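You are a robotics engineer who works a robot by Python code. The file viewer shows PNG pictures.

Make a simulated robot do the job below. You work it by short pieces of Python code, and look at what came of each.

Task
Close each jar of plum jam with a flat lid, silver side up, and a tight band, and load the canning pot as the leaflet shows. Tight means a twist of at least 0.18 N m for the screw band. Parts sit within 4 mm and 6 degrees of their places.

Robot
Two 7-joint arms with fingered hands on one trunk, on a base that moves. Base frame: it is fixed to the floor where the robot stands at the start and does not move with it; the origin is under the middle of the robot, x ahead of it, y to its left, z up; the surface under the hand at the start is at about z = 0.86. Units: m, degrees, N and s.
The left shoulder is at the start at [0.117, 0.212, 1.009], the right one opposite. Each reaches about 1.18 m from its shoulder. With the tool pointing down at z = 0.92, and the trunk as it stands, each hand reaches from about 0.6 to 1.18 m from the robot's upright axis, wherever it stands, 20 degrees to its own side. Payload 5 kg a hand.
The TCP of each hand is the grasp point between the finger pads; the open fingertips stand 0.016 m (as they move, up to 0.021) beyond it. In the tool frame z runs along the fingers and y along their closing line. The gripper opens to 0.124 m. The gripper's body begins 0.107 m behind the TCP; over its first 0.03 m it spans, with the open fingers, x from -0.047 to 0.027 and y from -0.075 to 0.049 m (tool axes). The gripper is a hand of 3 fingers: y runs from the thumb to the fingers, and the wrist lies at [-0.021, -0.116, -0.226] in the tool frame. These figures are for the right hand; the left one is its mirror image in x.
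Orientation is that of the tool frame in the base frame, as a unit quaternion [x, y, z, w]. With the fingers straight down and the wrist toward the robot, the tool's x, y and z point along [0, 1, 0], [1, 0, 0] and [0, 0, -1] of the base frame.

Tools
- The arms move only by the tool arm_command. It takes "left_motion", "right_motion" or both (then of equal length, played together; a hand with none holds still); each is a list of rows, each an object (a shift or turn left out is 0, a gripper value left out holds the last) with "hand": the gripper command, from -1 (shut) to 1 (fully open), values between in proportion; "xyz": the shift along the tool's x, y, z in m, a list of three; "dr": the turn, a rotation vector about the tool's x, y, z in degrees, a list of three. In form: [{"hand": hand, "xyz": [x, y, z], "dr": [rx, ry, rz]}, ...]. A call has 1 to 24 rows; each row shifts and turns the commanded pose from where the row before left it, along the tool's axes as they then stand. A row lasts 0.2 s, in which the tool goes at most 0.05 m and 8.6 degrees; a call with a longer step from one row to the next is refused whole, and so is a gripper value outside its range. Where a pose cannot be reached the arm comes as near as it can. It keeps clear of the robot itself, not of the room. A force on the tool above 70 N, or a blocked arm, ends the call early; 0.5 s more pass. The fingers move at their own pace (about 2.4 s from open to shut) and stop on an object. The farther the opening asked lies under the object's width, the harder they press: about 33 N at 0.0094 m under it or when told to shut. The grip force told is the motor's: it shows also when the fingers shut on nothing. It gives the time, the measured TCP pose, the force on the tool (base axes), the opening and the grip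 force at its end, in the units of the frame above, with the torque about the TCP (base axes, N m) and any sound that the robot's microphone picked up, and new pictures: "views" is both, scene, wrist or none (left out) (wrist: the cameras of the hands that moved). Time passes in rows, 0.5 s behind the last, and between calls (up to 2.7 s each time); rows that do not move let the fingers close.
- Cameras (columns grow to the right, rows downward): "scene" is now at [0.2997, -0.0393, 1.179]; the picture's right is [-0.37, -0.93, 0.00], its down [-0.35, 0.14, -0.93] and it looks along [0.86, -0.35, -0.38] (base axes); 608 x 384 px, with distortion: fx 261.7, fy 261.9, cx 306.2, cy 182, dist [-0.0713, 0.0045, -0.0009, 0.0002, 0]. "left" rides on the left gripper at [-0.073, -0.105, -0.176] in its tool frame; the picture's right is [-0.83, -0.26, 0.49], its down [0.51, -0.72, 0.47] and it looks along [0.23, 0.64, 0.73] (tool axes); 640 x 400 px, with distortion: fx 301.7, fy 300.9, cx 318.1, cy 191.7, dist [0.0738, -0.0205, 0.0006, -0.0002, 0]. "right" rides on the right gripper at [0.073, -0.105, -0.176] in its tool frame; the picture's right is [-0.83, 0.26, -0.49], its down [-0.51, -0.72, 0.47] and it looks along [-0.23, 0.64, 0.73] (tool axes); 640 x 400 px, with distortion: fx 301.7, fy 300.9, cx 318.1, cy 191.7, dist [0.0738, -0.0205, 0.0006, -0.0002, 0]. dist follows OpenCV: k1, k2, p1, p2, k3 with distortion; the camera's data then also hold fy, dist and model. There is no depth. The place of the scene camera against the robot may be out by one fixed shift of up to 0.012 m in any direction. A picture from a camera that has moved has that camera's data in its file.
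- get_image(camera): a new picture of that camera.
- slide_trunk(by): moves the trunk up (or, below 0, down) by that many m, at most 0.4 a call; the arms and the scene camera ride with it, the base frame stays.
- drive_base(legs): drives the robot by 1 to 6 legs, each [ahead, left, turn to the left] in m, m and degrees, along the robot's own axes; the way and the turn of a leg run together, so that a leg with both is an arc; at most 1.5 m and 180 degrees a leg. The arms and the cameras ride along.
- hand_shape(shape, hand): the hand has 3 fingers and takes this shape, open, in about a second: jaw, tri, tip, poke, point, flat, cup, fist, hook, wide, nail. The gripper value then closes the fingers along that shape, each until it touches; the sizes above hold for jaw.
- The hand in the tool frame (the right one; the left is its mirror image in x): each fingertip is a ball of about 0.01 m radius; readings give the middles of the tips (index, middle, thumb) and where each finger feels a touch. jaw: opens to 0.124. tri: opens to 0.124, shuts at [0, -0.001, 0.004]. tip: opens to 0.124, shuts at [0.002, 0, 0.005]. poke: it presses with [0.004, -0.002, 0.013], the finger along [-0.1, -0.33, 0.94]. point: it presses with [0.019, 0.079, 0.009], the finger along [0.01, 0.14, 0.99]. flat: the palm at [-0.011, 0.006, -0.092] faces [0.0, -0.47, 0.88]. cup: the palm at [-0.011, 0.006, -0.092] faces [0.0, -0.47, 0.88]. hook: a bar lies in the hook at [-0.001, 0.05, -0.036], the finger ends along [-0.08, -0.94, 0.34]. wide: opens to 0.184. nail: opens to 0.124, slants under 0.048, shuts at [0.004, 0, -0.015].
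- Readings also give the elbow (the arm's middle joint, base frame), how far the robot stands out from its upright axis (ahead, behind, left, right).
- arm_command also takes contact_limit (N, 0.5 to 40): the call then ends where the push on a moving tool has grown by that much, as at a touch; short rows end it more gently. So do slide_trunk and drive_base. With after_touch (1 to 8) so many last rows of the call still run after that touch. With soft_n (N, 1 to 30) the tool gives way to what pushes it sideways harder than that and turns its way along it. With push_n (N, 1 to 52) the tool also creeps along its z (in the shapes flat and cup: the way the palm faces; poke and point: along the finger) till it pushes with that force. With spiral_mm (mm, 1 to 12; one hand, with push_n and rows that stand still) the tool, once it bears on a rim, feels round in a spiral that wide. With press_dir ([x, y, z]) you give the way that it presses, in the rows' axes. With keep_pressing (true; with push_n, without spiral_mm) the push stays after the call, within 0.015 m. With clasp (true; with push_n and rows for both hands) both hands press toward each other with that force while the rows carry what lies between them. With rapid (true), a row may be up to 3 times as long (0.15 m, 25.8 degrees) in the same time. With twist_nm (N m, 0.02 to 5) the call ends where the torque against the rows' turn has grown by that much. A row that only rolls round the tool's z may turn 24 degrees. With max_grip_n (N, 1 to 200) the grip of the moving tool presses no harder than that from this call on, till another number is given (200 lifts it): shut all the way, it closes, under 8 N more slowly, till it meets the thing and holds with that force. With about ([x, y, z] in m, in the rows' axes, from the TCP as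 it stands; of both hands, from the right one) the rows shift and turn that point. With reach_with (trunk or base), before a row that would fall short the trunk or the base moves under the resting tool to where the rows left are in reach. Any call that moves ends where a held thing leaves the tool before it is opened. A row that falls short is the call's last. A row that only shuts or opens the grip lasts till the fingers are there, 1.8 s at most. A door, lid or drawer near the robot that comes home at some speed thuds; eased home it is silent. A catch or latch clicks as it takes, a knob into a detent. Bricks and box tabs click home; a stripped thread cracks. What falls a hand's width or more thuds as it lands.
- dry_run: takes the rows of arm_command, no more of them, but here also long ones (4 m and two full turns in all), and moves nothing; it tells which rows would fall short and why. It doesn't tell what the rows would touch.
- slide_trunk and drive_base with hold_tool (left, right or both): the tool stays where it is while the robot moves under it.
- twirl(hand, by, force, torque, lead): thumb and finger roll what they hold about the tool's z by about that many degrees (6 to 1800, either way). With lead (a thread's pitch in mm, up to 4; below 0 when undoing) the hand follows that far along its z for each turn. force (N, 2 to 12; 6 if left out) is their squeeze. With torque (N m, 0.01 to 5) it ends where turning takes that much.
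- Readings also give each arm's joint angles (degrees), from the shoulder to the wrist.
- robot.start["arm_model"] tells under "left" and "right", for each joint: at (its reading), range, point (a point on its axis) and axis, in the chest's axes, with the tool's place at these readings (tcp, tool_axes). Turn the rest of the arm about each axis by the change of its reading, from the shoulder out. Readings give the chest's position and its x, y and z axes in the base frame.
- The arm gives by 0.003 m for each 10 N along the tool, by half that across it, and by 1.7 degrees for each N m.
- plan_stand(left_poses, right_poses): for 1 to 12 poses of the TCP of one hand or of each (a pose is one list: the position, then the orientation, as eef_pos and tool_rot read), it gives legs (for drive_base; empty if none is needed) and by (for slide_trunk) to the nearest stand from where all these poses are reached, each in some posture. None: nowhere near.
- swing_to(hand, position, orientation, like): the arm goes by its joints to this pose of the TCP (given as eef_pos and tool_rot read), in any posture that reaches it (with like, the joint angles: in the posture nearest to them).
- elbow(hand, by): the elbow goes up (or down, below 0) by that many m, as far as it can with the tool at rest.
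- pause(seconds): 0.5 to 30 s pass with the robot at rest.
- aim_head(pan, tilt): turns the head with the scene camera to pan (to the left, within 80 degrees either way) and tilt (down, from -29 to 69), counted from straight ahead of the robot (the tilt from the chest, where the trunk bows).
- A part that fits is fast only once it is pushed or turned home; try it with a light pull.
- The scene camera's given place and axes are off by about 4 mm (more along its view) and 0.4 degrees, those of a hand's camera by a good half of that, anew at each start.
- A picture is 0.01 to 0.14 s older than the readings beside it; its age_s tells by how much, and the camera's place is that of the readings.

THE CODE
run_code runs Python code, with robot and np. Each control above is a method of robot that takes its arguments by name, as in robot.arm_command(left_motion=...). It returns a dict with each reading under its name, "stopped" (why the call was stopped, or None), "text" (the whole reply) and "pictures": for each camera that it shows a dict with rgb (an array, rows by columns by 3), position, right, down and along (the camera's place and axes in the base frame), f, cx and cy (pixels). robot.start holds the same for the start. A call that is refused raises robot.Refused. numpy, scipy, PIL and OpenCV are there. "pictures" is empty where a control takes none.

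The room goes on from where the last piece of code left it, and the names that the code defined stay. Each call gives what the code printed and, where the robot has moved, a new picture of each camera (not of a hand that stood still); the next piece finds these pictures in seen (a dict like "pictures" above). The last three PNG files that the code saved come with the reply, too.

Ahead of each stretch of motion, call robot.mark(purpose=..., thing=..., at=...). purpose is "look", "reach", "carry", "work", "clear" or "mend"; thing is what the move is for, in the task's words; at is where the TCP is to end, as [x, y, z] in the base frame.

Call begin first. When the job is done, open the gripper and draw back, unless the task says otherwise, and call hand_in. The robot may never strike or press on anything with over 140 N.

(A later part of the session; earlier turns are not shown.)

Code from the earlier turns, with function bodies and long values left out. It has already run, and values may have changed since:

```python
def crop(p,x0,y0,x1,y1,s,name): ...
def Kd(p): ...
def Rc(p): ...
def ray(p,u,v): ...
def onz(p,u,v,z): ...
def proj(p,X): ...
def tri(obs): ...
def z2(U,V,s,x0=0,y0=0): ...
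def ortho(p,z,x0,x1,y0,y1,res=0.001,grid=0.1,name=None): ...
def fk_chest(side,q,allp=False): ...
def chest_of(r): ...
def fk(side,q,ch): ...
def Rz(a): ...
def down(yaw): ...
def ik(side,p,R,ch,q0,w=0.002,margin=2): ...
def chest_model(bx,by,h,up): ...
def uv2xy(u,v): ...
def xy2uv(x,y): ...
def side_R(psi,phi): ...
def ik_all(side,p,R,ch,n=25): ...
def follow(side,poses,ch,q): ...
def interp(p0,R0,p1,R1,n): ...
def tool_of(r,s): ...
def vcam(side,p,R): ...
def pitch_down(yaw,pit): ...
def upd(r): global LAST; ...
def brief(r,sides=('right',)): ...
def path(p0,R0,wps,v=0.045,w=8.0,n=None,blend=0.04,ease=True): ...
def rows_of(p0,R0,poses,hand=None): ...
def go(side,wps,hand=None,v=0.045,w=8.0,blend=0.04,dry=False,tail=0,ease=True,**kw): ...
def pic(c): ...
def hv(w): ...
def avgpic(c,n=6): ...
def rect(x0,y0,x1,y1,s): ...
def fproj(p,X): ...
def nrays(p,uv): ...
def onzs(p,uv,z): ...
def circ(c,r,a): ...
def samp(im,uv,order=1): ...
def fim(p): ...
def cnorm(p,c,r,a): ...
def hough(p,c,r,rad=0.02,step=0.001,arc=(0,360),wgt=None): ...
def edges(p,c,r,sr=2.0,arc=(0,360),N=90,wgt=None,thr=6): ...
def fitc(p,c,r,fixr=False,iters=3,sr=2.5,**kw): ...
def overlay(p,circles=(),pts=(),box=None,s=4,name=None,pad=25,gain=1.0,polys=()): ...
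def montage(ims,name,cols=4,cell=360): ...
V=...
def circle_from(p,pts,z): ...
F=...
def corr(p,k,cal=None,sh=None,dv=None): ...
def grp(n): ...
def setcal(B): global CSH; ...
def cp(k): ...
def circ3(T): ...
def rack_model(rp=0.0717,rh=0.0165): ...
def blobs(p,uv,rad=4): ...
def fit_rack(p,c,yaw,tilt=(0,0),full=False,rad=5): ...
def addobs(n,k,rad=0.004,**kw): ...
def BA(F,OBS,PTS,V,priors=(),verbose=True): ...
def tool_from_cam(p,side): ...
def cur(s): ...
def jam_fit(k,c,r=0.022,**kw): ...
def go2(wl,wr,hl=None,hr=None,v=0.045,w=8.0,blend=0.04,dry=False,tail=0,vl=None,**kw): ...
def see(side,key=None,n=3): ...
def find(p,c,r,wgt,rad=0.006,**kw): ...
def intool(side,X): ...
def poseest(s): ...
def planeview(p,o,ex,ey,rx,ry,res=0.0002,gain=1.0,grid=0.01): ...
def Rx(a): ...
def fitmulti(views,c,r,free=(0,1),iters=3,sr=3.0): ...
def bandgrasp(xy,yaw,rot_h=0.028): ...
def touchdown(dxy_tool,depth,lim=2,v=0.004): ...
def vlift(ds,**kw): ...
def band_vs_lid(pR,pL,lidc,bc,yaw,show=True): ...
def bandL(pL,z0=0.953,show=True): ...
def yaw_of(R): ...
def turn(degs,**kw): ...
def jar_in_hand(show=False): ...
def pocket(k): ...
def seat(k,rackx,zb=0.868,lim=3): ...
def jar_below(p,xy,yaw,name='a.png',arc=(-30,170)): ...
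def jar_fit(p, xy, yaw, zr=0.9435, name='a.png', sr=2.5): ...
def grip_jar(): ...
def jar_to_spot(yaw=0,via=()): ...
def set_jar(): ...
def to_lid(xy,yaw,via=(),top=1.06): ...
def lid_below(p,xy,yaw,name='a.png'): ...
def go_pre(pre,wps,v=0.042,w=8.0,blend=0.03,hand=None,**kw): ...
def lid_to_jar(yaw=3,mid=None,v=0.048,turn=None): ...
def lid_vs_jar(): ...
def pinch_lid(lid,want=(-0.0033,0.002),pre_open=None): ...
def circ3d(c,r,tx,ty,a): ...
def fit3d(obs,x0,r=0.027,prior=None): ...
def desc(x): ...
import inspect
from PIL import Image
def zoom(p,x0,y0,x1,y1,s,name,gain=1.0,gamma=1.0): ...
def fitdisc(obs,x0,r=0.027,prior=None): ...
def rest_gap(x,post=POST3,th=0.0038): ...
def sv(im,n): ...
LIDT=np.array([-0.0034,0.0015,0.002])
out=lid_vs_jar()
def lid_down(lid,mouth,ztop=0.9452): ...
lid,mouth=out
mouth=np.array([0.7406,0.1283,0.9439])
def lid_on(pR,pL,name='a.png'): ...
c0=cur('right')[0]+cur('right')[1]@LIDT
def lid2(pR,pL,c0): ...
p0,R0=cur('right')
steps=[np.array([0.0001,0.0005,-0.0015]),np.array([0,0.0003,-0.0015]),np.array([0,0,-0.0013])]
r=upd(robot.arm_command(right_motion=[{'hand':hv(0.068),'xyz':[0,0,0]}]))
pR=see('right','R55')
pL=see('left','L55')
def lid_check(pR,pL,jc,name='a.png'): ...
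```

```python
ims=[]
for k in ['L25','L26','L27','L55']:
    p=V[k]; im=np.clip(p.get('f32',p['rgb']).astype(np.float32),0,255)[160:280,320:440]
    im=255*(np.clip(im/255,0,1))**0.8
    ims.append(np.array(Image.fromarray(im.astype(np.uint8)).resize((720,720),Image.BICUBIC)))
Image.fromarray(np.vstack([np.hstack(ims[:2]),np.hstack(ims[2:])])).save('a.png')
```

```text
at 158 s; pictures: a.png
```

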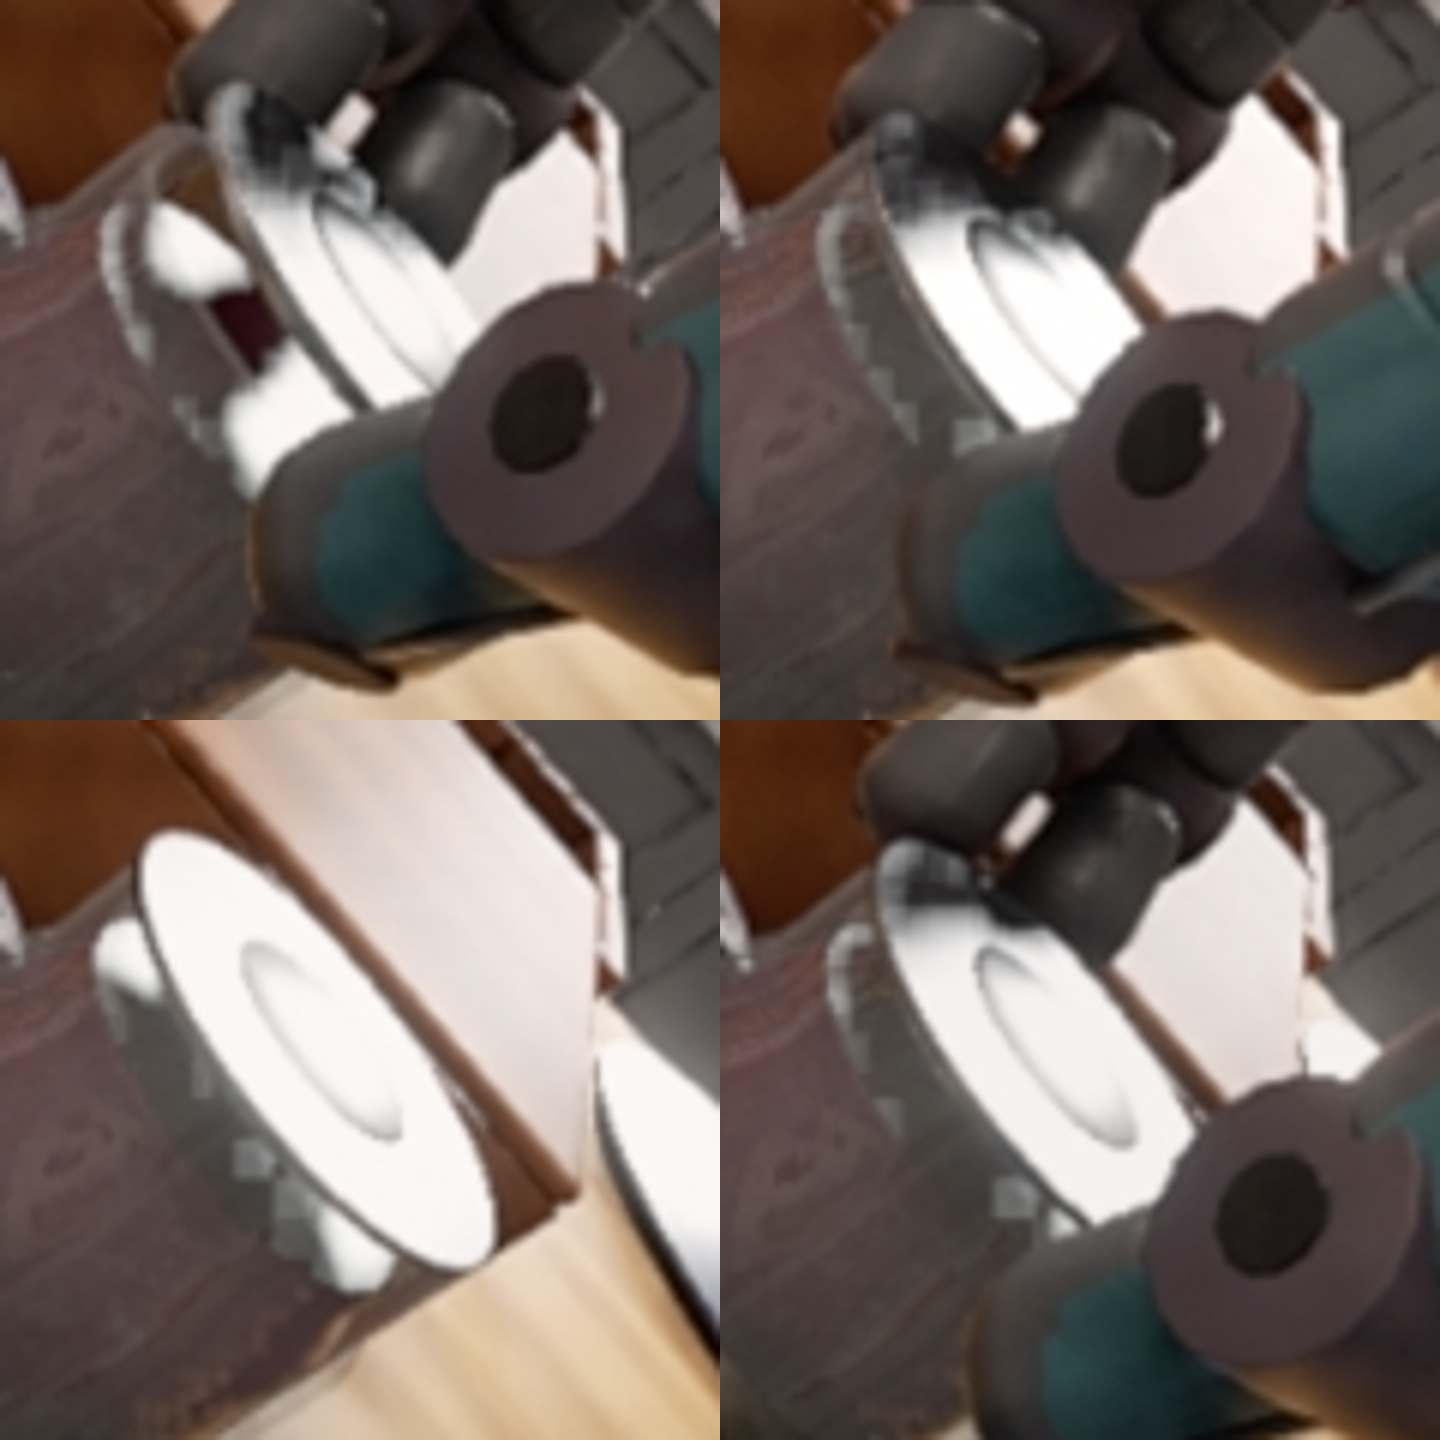

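```python
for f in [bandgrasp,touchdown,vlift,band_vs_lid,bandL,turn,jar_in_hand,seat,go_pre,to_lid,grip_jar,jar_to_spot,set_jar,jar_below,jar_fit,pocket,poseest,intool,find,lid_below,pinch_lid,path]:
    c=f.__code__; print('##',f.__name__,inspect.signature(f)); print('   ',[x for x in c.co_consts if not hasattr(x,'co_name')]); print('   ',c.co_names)
print({k:np.round(v['c'],4).tolist() if isinstance(v,dict) and 'c' in v else v for k,v in F.items()})
```

```text
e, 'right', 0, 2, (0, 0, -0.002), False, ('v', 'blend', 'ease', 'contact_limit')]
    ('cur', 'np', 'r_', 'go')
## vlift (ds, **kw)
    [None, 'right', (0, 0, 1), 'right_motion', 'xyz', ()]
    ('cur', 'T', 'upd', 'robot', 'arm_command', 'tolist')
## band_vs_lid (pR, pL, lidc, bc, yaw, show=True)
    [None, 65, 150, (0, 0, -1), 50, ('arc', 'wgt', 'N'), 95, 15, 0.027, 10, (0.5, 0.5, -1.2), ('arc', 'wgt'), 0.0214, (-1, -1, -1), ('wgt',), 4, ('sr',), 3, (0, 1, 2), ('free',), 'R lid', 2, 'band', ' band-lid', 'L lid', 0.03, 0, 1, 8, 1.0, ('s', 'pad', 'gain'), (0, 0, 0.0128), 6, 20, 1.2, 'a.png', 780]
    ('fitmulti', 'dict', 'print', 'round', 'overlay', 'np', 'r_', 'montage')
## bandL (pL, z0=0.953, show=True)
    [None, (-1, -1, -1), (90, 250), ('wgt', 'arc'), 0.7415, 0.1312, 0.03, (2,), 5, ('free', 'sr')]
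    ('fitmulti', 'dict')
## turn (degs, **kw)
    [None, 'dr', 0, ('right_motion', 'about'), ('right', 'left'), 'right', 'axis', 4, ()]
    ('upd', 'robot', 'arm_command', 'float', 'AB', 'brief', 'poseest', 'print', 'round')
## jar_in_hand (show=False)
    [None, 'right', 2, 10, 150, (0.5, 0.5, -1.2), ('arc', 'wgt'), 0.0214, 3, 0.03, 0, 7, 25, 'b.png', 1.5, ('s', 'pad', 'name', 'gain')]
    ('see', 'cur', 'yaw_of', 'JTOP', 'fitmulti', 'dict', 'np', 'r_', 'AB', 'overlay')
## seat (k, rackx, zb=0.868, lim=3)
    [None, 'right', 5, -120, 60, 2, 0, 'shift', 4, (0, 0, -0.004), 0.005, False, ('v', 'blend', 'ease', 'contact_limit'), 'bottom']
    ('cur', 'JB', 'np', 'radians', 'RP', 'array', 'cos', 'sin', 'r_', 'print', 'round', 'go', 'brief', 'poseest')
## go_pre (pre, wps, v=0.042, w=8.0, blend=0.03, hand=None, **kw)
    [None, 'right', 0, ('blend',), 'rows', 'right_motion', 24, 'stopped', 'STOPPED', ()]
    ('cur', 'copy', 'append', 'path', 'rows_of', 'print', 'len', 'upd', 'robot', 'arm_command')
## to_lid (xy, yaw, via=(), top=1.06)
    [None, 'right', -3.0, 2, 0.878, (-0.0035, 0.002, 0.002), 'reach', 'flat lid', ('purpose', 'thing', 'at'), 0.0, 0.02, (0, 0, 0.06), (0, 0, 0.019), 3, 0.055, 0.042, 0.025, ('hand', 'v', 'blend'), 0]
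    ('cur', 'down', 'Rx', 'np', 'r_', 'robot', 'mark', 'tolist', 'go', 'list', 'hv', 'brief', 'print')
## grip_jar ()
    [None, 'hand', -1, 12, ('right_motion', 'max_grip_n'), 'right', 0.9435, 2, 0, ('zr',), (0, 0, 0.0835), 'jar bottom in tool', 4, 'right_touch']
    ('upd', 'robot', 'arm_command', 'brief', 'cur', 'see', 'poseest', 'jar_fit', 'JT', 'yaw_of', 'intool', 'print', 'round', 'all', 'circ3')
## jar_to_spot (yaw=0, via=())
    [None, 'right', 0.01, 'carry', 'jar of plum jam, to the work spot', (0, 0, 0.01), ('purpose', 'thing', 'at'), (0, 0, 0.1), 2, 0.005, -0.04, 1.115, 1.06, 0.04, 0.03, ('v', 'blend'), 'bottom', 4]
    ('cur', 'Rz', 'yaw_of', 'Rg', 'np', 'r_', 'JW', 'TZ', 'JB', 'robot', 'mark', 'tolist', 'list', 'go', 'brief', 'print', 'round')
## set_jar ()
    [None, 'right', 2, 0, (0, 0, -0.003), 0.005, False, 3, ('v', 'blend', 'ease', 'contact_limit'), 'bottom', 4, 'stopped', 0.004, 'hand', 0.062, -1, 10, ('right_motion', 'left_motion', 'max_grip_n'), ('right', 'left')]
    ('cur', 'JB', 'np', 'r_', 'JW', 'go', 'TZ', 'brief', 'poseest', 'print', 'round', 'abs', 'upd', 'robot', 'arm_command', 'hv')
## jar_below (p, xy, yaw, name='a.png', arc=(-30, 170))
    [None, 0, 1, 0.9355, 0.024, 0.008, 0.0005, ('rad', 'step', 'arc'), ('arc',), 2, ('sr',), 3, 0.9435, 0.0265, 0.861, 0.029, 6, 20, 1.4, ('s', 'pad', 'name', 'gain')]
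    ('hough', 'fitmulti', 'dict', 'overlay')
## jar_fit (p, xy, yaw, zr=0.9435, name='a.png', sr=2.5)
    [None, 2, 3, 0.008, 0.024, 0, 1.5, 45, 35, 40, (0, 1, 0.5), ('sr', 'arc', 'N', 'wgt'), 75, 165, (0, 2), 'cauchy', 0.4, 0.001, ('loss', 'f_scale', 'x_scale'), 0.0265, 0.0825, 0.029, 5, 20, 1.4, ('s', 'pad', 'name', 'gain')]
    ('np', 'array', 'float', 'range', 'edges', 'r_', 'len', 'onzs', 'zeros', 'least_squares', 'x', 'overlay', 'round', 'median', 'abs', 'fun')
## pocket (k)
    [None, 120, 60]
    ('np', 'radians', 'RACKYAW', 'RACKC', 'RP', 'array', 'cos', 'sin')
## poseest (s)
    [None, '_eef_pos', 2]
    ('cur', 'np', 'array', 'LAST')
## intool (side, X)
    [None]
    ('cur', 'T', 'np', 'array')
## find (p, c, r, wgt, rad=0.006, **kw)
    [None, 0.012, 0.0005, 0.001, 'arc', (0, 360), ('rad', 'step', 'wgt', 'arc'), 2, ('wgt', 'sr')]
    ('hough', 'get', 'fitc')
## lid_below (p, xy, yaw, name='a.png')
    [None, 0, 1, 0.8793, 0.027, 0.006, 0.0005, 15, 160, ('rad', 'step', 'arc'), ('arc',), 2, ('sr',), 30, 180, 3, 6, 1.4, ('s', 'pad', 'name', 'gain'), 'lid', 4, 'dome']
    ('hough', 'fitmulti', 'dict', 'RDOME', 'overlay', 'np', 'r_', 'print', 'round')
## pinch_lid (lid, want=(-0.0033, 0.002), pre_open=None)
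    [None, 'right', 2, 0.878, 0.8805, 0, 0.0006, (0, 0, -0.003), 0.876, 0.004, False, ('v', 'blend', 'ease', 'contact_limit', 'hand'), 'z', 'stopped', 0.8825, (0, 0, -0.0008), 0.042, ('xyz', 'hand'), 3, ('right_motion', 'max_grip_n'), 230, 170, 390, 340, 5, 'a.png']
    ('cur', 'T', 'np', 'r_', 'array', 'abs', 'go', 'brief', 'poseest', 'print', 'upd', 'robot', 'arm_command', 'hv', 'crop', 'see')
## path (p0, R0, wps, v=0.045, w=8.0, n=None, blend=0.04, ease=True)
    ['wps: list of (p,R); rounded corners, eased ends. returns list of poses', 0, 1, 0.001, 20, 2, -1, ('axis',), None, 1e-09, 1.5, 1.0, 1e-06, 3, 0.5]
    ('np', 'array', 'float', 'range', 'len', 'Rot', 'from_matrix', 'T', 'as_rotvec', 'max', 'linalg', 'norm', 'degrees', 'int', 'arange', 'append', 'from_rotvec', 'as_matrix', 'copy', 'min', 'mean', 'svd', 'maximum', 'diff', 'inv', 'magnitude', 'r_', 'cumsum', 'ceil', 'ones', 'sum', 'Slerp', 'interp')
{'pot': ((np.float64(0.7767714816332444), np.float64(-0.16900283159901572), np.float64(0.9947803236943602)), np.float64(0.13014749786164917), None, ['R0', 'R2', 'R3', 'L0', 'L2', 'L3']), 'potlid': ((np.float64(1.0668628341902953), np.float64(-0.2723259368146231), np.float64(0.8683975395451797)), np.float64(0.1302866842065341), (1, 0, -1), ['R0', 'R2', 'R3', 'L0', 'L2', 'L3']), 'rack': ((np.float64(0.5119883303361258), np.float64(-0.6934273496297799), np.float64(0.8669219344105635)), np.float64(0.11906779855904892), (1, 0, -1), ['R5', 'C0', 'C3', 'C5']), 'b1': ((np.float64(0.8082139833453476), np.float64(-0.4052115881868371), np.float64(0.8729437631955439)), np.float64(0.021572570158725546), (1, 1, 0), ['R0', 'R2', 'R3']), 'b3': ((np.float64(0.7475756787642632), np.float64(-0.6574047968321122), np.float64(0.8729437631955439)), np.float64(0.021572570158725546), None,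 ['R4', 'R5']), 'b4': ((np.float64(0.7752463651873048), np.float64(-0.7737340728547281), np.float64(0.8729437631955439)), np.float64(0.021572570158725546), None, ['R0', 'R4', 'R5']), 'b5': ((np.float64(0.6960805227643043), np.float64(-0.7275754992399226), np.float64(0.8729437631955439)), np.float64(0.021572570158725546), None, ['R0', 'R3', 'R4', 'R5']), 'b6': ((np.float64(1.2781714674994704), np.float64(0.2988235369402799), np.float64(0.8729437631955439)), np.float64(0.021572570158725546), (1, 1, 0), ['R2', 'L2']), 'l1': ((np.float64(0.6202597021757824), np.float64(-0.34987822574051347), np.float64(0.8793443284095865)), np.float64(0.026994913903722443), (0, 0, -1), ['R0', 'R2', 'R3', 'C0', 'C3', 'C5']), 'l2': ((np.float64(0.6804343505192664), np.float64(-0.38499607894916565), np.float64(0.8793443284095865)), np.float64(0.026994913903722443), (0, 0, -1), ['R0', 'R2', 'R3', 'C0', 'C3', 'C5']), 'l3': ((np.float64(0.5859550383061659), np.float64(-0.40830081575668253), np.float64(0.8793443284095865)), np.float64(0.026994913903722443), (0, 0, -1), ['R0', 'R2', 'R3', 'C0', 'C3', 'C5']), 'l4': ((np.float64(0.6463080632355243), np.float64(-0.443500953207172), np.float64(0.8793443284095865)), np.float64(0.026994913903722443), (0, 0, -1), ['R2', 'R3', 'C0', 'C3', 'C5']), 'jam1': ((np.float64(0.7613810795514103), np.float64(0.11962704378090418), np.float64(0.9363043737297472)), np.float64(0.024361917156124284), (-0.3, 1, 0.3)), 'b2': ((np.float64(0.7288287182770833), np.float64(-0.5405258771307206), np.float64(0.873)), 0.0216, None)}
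at 158 s; pictures: none, as the robot has not moved
```

```python
BT=np.array([-0.0038,-0.001,0.0033])
def band_below(p,xy,name='a.png'):
    f=find(p,np.r_[xy[:2],0.873],0.0214,(1,1,0),rad=0.006)
    c=np.array(f[0]); print('band',np.round(c,4),np.round(f[1],4))
    overlay(p,circles=[(c,0.0214),(c,0.030),(np.r_[c[:2],0.860],0.030)],s=6,pad=25,name=name,gain=1.2)
    return c
def to_band(xy,yaw,via):
    p0,R0=cur('right'); R=down(yaw); t=np.r_[xy[:2],0.873]-R@BT
    robot.mark(purpose='reach',thing='screw band',at=t.tolist())
    y0=yaw_of(R0); wps=[(p0+[0,0,0.10],R0)]
    for q,f in via: wps.append((np.array(q),down(y0+(yaw-y0)*f)))
    wps+=[(t+[0,0,0.075],R),(t+[0,0,0.024],R)]
    r=go('right',wps,hand=hv(0.068),v=0.046,blend=0.035); brief(r)
    p=see('right'); return band_below(p,xy)
bc=to_band(np.array([0.8082,-0.4052]),10,[((0.78,-0.30,1.055),0.9)])
print(intool('right',bc))
```

```text
t 161.8 stopped: None
  right [ 0.8019 -0.3987  0.8973] yaw 9.8 tilt 0.2 F [0.6, 0.2, 0.6] T [0.01, 0.02, 0.04] w 0.0666 gf 0.2
     tips [[0.0083, 0.043, 0.0049], [-0.015, 0.0443, 0.0054], [0.0002, -0.0449, 0.0039]] q [121.0, 68.0, -92.9, 99.9, -108.1, 52.2, -151.6] elb [0.2967, -0.6428, 1.154]
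  | left_touch: [[-0.0085, 0.0272, 0.0047], [0.0153, 0.0269, 0.0043], [-0.0004, -0.0302, 0.0023]]
  | right joints allow a turn about the tool's z of: [340.0, -10.0]
band [ 0.809  -0.4057  0.873 ] 0.0218
[-0.00779372  0.00513431  0.02506722]
at 162 s; pictures: scene, right, a.png
```

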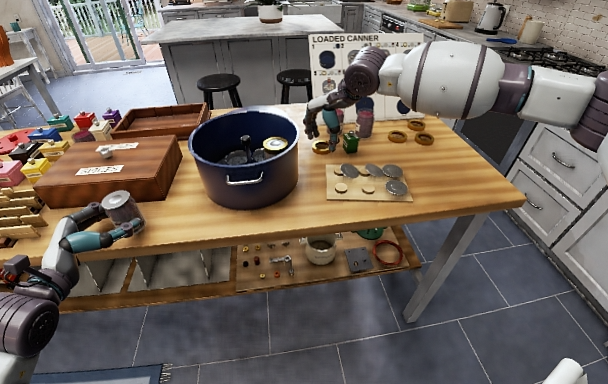

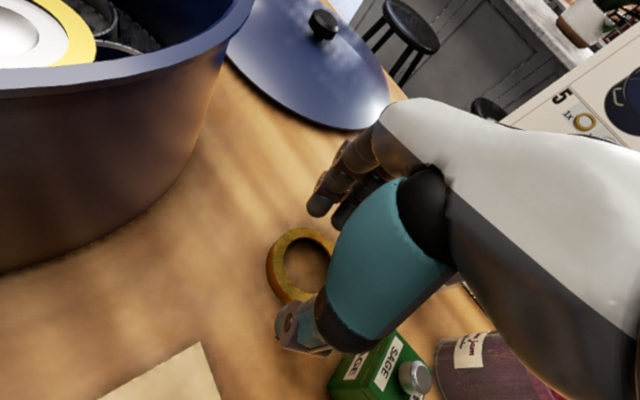

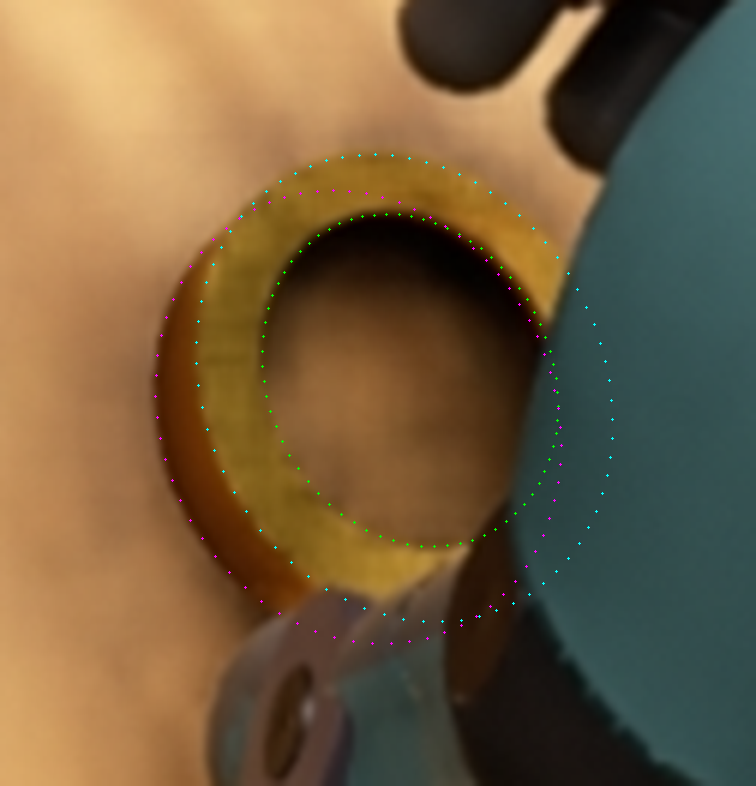

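```python
def descend(dxy,dz,lim=2,first=0.003,step=0.005,slow=0.003,hand=None,side='right'):
    """shift dxy (world) within the first `first` m, then straight down; slow last part"""
    p0,R0=cur(side); d=np.r_[dxy[:2],0.0]
    st=[d*0.65-[0,0,first*0.4],d*0.35-[0,0,first*0.6]] if np.linalg.norm(d)>0.003 else [d-[0,0,first]]
    rest=dz-first-slow
    if rest>0:
        n=int(np.ceil(rest/step)); st+=[np.array([0,0,-rest/n])]*n
    st+=[np.array([0,0,-slow*f]) for f in (0.45,0.33,0.22)]
    rows=[{'xyz':(R0.T@s).tolist()} for s in st]
    if hand is not None: rows[0]['hand']=hand
    r=upd(robot.arm_command(**{side+'_motion':rows},contact_limit=lim)); brief(r,(side,)); return r
def pinch_band(bc):
    p0,R0=poseest('right'); pc,_=cur('right')
    d=bc-(pc+R0@np.array([-0.0038,0.0,0.0]))
    r=descend(d[:2],p0[2]-0.8757)
    r=upd(robot.arm_command(right_motion=[{'hand':hv(0.048),'xyz':[0,0,-0.0004]},{'xyz':[0,0,0]},{'xyz':[0,0,0]},{'xyz':[0,0,0]},{'xyz':[0,0,0]}],max_grip_n=3)); brief(r)
    return r
r=pinch_band(bc)
p=see('right'); b=band_below(p,bc); print(intool('right',b))
```

```text
t 163.9 stopped: None
  right [ 0.8103 -0.4027  0.8782] yaw 9.7 tilt 0.2 F [0.4, 0.1, 0.1] T [-0.02, -0.04, 0.01] w 0.0666 gf 0.0
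     tips [[0.0083, 0.043, 0.0049], [-0.015, 0.0443, 0.0054], [0.0002, -0.0449, 0.0039]] q [119.3, 67.1, -93.0, 98.0, -108.5, 50.4, -152.2] elb [0.3037, -0.6393, 1.1474]
  | left_touch: [[-0.0084, 0.0265, 0.004], [0.0166, 0.0267, 0.0033], [0.0005, -0.0304, 0.0016]]
  | right joints allow a turn about the tool's z of: [340.0, -10.0]
t 165.7 stopped: None
  right [ 0.8116 -0.4024  0.88  ] yaw 9.7 tilt 0.1 F [0.8, -0.7, 0.4] T [0.01, 0.0, 0.01] w 0.0545 gf 3.2
     tips [[0.0077, 0.0359, 0.0036], [-0.0153, 0.0357, 0.0044], [-0.0004, -0.0387, 0.0038]] q [119.4, 67.1, -93.0, 98.0, -108.5, 50.5, -152.2] elb [0.3037, -0.6393, 1.1474]
  | left_mean force: [0.13, -0.51, 0.0]
  | left_touch: [[-0.008, 0.0275, 0.004], [0.0162, 0.0267, 0.0043], [-0.0004, -0.0309, 0.0029]]
  | right_mean force: [-0.1, -0.24, -0.01]
  | right_touch: [[0.0058, 0.0292, 0.0054], [-0.012, 0.0282, 0.0042], [-0.0008, -0.0307, 0.0063]]
  | right joints allow a turn about the tool's z of: [340.0, -10.0]
band [ 0.8121 -0.4047  0.873 ] 0.0214
[-0.0030333   0.00058567  0.00808135]
at 166 s; pictures: scene, right, a.png
```

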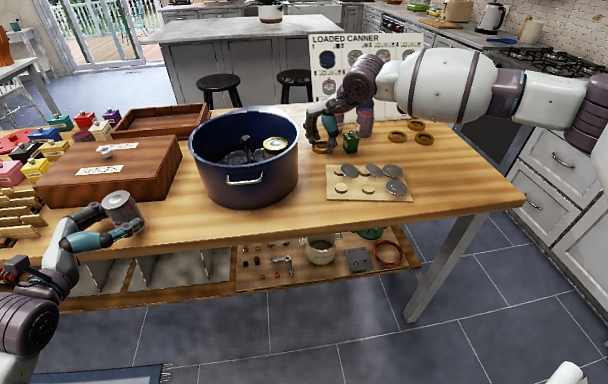

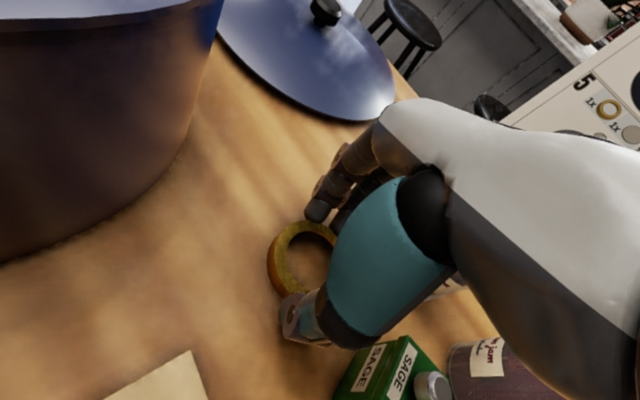

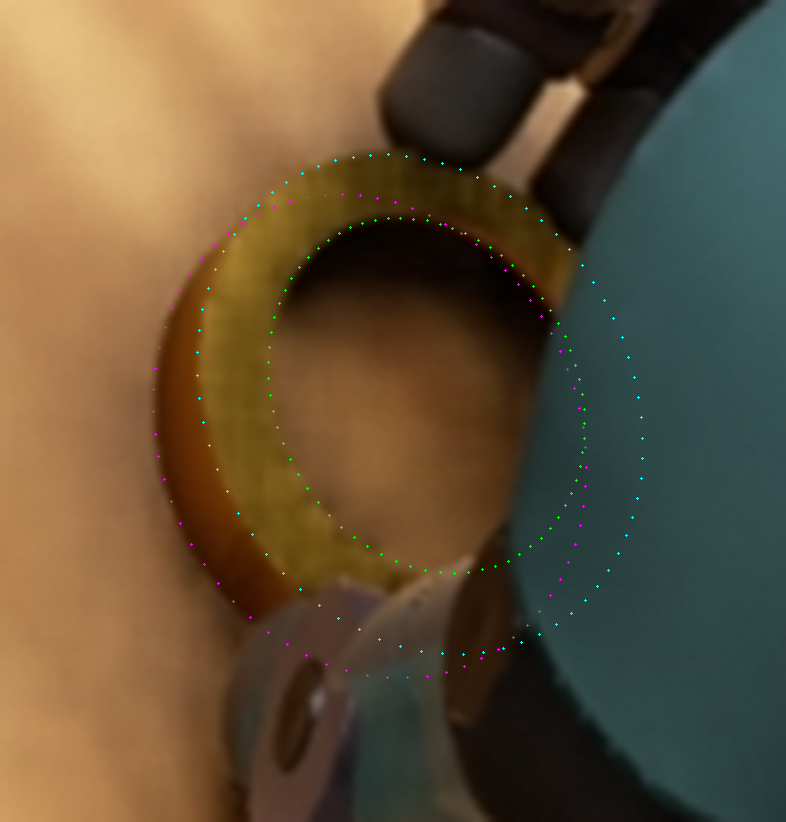

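```python
r=upd(robot.arm_command(right_motion=[{'hand':hv(0.060),'xyz':[0,0,0.0008]},{'xyz':[0,0,0.0015]},{'xyz':[0,0,0.0012]},{'xyz':[0,0,0.001]},{'xyz':[0,0,0.0007]}],contact_limit=3)); brief(r)
r=upd(robot.arm_command(right_motion=[{'hand':hv(0.048),'xyz':[0,0,-0.0004]},{'xyz':[0,0,0]},{'xyz':[0,0,0]},{'xyz':[0,0,0]}],max_grip_n=3)); brief(r)
p=see('right'); b=band_below(p,bc); print(intool('right',b))
```

```text
t 167.8 stopped: stopped in row 5 (right hand): the force on the tool changed by as much as was asked; the commanded pose now lies on the row's line, as far along as the tool got
  right [ 0.8107 -0.4039  0.876 ] yaw 9.7 tilt 0.1 F [-0.4, -0.5, 1.4] T [-0.02, 0.02, 0.02] w 0.0603 gf 0.0
     tips [[0.0089, 0.0393, 0.0055], [-0.016, 0.0403, 0.0049], [-0.0007, -0.0411, 0.0041]] q [119.0, 67.0, -92.9, 97.7, -108.5, 50.3, -152.4] elb [0.3071, -0.6378, 1.1486]
  | left_touch: [[-0.008, 0.027, 0.0042], [0.0166, 0.0269, 0.0037], [-0.001, -0.0318, 0.0029]]
  | right_touch: [-, -, [0.0056, -0.0463, 0.0152]]
  | right joints allow a turn about the tool's z of: [340.0, -10.0]
  | stopped in row 5 (right hand): the force on the tool changed by as much as was asked; the commanded pose now lies on the row's line, as far along as the tool got
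t 169.2 stopped: None
  right [ 0.8107 -0.4037  0.8762] yaw 9.7 tilt 0.2 F [0.5, 0.1, 0.0] T [0.02, -0.03, 0.02] w 0.0541 gf 3.6
     tips [[0.0092, 0.0377, 0.0056], [-0.0159, 0.0362, 0.0052], [0.0005, -0.0386, 0.0032]] q [119.0, 67.1, -92.9, 97.8, -108.6, 50.2, -152.3] elb [0.3071, -0.6378, 1.1486]
  | left_mean force: [-0.26, 0.24, 0.22]
  | left_touch: [[-0.0081, 0.0272, 0.0041], [0.0162, 0.0273, 0.0043], [0.0002, -0.0309, 0.0031]]
  | right_mean force: [-0.02, 0.08, -0.18]
  | right_touch: [[0.006, 0.0276, 0.0058], [-0.0118, 0.0287, 0.0055], [-0.0008, -0.0291, 0.0042]]
  | right joints allow a turn about the tool's z of: [340.0, -10.0]
band [ 0.8108 -0.4064  0.873 ] 0.0222
[-0.00231407 -0.00158768  0.00329404]
at 169 s; pictures: scene, right, a.png
```

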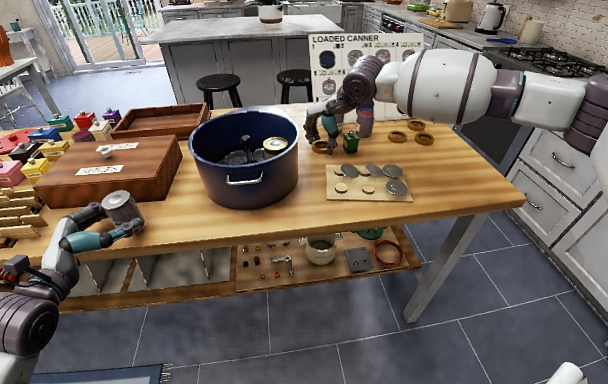

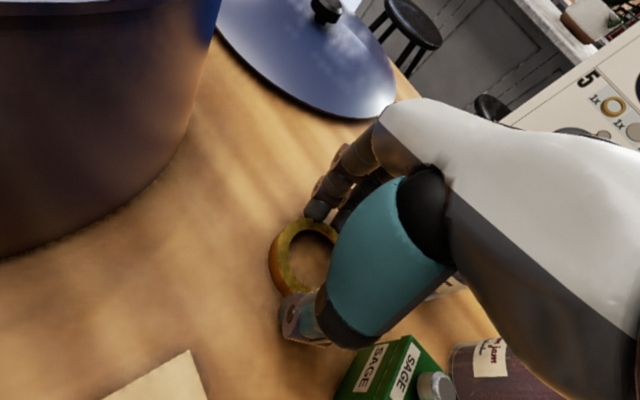

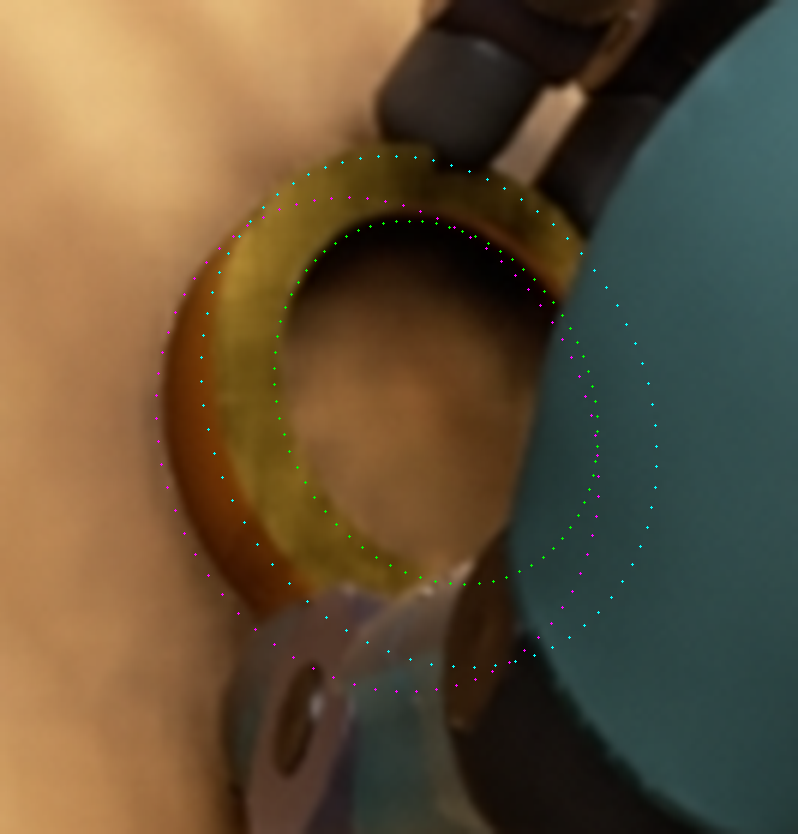

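```python
def band_to_jar(jc,via,yaw=48):
    p0,R0=cur('right'); y0=yaw_of(R0); R=Rz(yaw-y0)@R0; t=np.r_[jc[:2],0.975]-R@BT
    robot.mark(purpose='carry',thing='screw band',at=(t-[0,0,0.022]).tolist())
    wps=[(p0+[0,0,0.15],R0)]
    for q,f in via: wps.append((np.array(q),Rz((yaw-y0)*f)@R0))
    wps+=[(t+[0,-0.03,0.07],R),(t+[0,0,0.035],R),(t,R)]
    r=go_pre([0.003,0.008,0.014],wps,v=0.046,blend=0.03); brief(r); return r
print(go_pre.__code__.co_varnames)
import dis; dis.dis(go_pre)
```

```text
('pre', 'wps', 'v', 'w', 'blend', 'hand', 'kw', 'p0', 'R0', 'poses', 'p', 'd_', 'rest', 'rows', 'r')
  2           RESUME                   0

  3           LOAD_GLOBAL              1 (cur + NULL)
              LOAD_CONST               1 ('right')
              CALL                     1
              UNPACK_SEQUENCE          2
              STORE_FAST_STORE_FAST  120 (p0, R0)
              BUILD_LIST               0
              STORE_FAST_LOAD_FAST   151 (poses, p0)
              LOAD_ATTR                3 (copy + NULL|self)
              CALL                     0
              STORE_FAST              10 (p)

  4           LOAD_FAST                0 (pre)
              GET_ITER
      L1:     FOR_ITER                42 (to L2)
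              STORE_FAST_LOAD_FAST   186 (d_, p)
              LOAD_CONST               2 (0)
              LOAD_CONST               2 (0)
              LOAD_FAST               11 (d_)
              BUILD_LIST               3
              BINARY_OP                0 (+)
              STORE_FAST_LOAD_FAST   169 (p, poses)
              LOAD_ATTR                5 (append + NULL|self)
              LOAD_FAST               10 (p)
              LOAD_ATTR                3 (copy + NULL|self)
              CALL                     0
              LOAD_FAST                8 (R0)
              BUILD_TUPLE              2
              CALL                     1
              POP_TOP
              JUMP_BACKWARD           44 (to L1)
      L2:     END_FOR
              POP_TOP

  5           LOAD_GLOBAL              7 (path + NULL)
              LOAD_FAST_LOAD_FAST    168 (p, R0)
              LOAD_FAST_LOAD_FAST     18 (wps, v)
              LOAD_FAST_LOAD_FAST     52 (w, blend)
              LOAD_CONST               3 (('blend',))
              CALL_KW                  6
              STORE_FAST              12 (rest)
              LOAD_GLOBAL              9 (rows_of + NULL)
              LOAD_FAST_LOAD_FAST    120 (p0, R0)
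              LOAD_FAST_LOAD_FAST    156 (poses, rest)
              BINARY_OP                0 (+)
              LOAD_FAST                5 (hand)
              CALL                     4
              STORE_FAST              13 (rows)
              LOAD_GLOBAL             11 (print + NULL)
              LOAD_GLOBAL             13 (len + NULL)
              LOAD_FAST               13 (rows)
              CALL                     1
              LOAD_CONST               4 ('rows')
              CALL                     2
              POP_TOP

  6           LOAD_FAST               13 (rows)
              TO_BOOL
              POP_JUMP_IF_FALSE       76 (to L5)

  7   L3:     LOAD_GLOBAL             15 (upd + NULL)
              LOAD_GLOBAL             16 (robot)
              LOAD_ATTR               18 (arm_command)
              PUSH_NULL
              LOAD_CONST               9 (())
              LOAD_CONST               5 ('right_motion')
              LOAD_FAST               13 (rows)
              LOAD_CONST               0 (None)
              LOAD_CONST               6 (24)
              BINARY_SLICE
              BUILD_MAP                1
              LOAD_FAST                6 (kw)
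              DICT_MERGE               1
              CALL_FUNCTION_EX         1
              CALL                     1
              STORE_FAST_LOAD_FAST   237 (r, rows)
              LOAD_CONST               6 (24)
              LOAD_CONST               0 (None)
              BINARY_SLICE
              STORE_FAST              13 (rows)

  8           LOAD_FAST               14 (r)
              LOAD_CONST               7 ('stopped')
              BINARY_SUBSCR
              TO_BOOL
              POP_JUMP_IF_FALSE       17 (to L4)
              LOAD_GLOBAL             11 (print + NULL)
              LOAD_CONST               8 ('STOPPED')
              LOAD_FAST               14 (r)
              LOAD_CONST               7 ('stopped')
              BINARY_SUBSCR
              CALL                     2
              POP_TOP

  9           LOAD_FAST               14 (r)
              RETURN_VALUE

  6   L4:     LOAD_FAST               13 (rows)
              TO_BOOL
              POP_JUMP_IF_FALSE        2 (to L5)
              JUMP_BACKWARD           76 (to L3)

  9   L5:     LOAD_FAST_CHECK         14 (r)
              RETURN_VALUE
at 169 s; pictures: none, as the robot has not moved
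```

```python
jc=np.array([0.7402,0.1276,0.9455])
r=band_to_jar(jc,[((0.79,-0.31,1.06),0.15)])
pR=see('right','R56'); pL=see('left','L56')
p0,R0=poseest('right')
out=band_vs_lid(pR,pL,jc,p0+R0@BT,yaw_of(R0)); print(out)
```

```text
20 rows
t 173.7 stopped: None
  right [0.7366 0.1321 0.9798] yaw 47.7 tilt 0.4 F [0.0, 0.6, 0.2] T [0.02, 0.0, 0.01] w 0.0539 gf 3.7
     tips [[0.009, 0.0363, 0.0046], [-0.0159, 0.0362, 0.0052], [0.0005, -0.0386, 0.0032]] q [125.5, 25.8, -89.2, 101.6, -106.2, 59.2, -146.7] elb [0.5321, -0.3895, 1.1908]
  | left_touch: [[-0.0077, 0.0274, 0.0039], [0.0151, 0.0274, 0.0042], [0.0003, -0.0313, 0.0026]]
  | right_touch: [[0.0069, 0.0291, 0.0048], [-0.012, 0.0285, 0.0052], [-0.0004, -0.0291, 0.003]]
  | right joints allow a turn about the tool's z of: [350.0, -10.0]
R lid [0.7409 0.1298 0.9455 0.027 ] 0.25 band [0.7397 0.1309 0.9765 0.0214] 0.25  band-lid [-0.0012  0.0012]
L lid [0.7424 0.1285 0.9455 0.027 ] 0.76 [0.7385 0.1309 0.9474 0.027 ] 0.24
(array([0.74086316, 0.12977175, 0.9455    ]), array([0.73970331, 0.13093279, 0.97649727]))
at 174 s; pictures: scene, right, a.png
```

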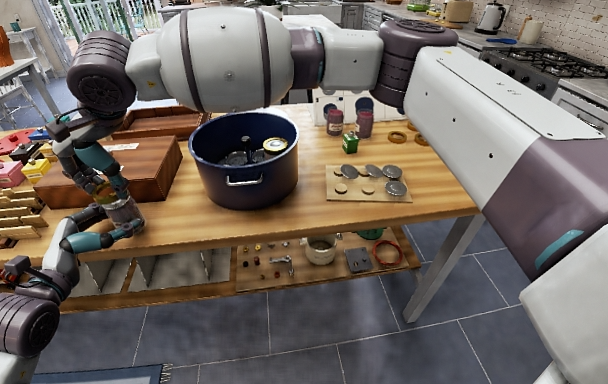

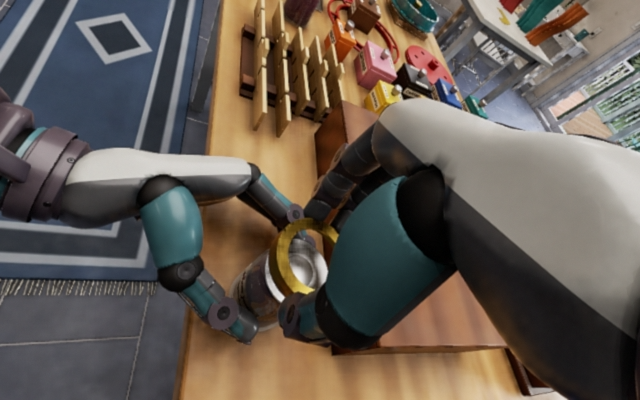

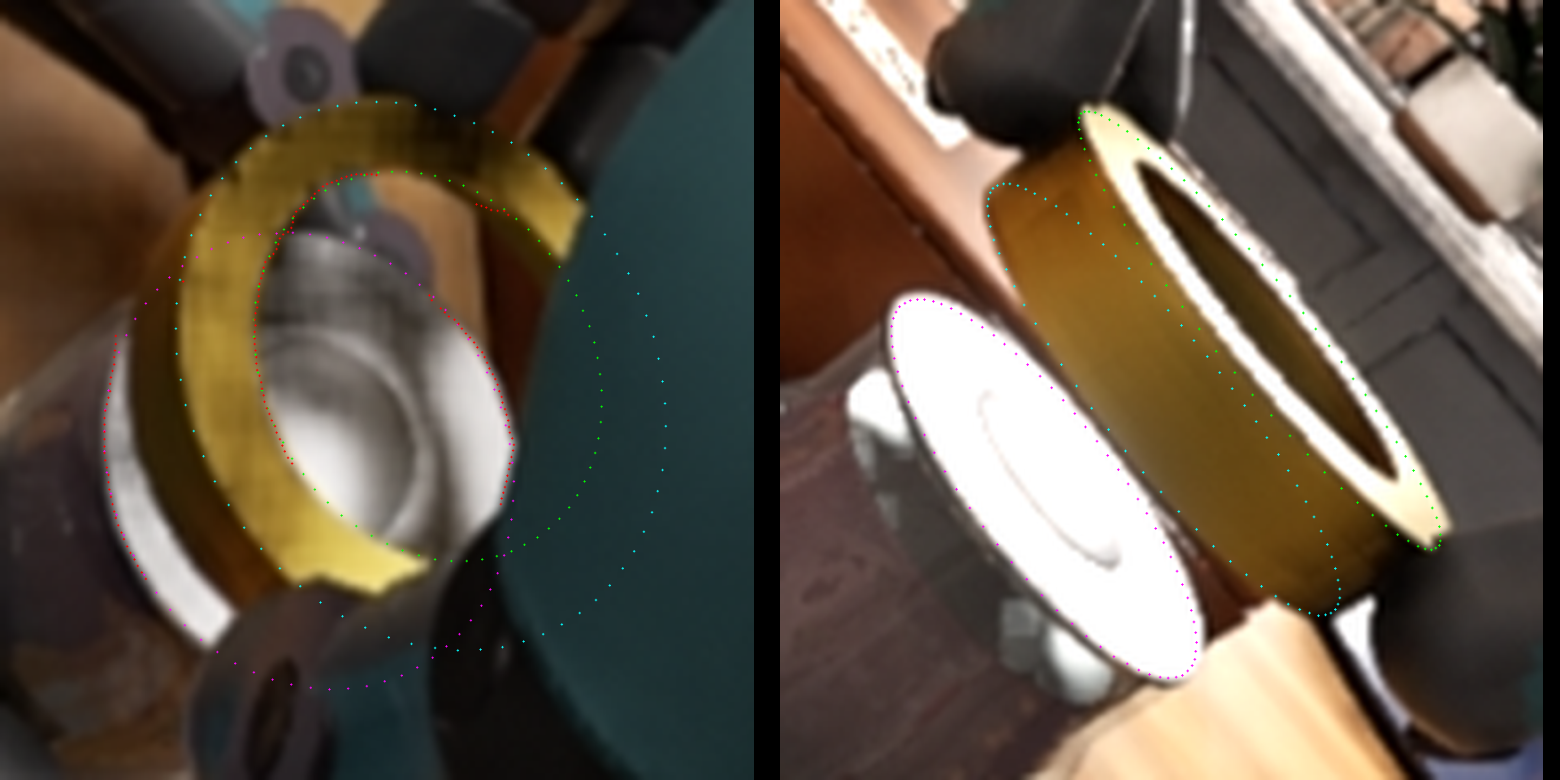

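```python
lidR,bandR=out
r=descend(lidR[:2]-bandR[:2],bandR[2]-0.9505,slow=0.006)
pR=see('right','R57'); pL=see('left','L57')
p0,R0=poseest('right'); print('band top est',np.round(p0+R0@BT,4))
f=bandL(pL); print(np.round(f[0],4),f[2])
c=p0+R0@BT
montage([overlay(pR,circles=[(c,0.0214),(c,0.03)],s=6,pad=20,gain=1.2),overlay(pL,circles=[(c,0.03),(c-[0,0,0.0128],0.03)],s=6,pad=25)],'a.png',2,700)
```

```text
t 175.7 stopped: stopped in row 8 (right hand): the force on the tool changed by as much as was asked; the commanded pose now lies on the row's line, as far along as the tool got
  right [0.7408 0.1315 0.9575] yaw 47.5 tilt 0.3 F [0.1, 0.1, -0.8] T [0.03, -0.02, 0.03] w 0.0538 gf 2.7
     tips [[0.009, 0.0363, 0.0046], [-0.0159, 0.0362, 0.0052], [0.0009, -0.0389, 0.0035]] q [123.9, 25.9, -89.9, 101.3, -107.8, 58.1, -146.7] elb [0.5338, -0.3839, 1.1781]
  | left_touch: [[-0.0088, 0.0272, 0.0043], [0.0143, 0.0263, 0.0037], [0.0002, -0.031, 0.0025]]
  | right_touch: [[0.0054, 0.0291, 0.0048], [-0.0124, 0.0287, 0.0037], [0.0013, -0.0288, 0.0043]]
  | right joints allow a turn about the tool's z of: [350.0, -10.0]
  | stopped in row 8 (right hand): the force on the tool changed by as much as was asked; the commanded pose now lies on the row's line, as far along as the tool got
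band top est [0.7424 0.1281 0.9549]
Traceback (most recent call last):
  File "code113", line 5, in <module>
    f=bandL(pL); print(np.round(f[0],4),f[2])
                                        ~^^^
IndexError: tuple index out of range
at 176 s; pictures: scene, right
```

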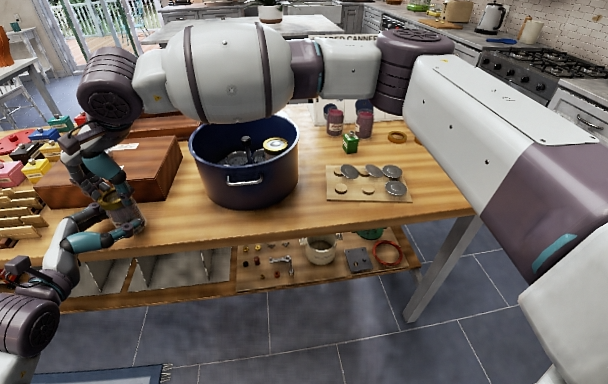

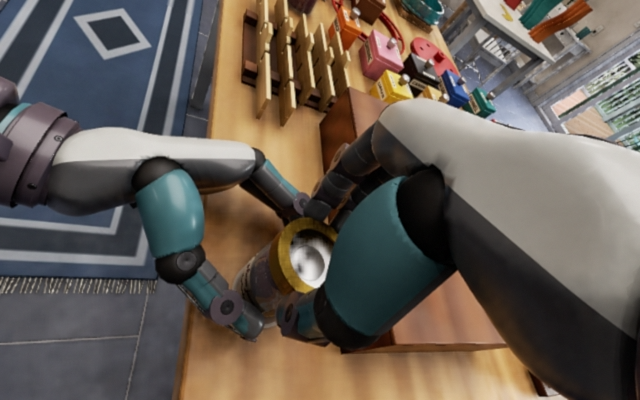

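```python
print(f)
def lcmp(keys,box=(320,150,450,290),s=5,name='a.png'):
    ims=[]
    for k in keys:
        p=V[k]; im=np.clip(p.get('f32',p['rgb']).astype(np.float32),0,255)[box[1]:box[3],box[0]:box[2]]
        im=255*(np.clip(im/255,0,1))**0.8
        ims.append(np.array(Image.fromarray(im.astype(np.uint8)).resize(((box[2]-box[0])*s,(box[3]-box[1])*s),Image.BICUBIC)))
    if len(ims)==4: out=np.vstack([np.hstack(ims[:2]),np.hstack(ims[2:])])
    else: out=np.hstack(ims)
    Image.fromarray(out).save(name)
lcmp(['L31','L32','L33','L57'])
```

```text
(array([0.7415    , 0.1312    , 0.95680236, 0.03      ]), 0.5656261894094489)
at 176 s; pictures: a.png
```

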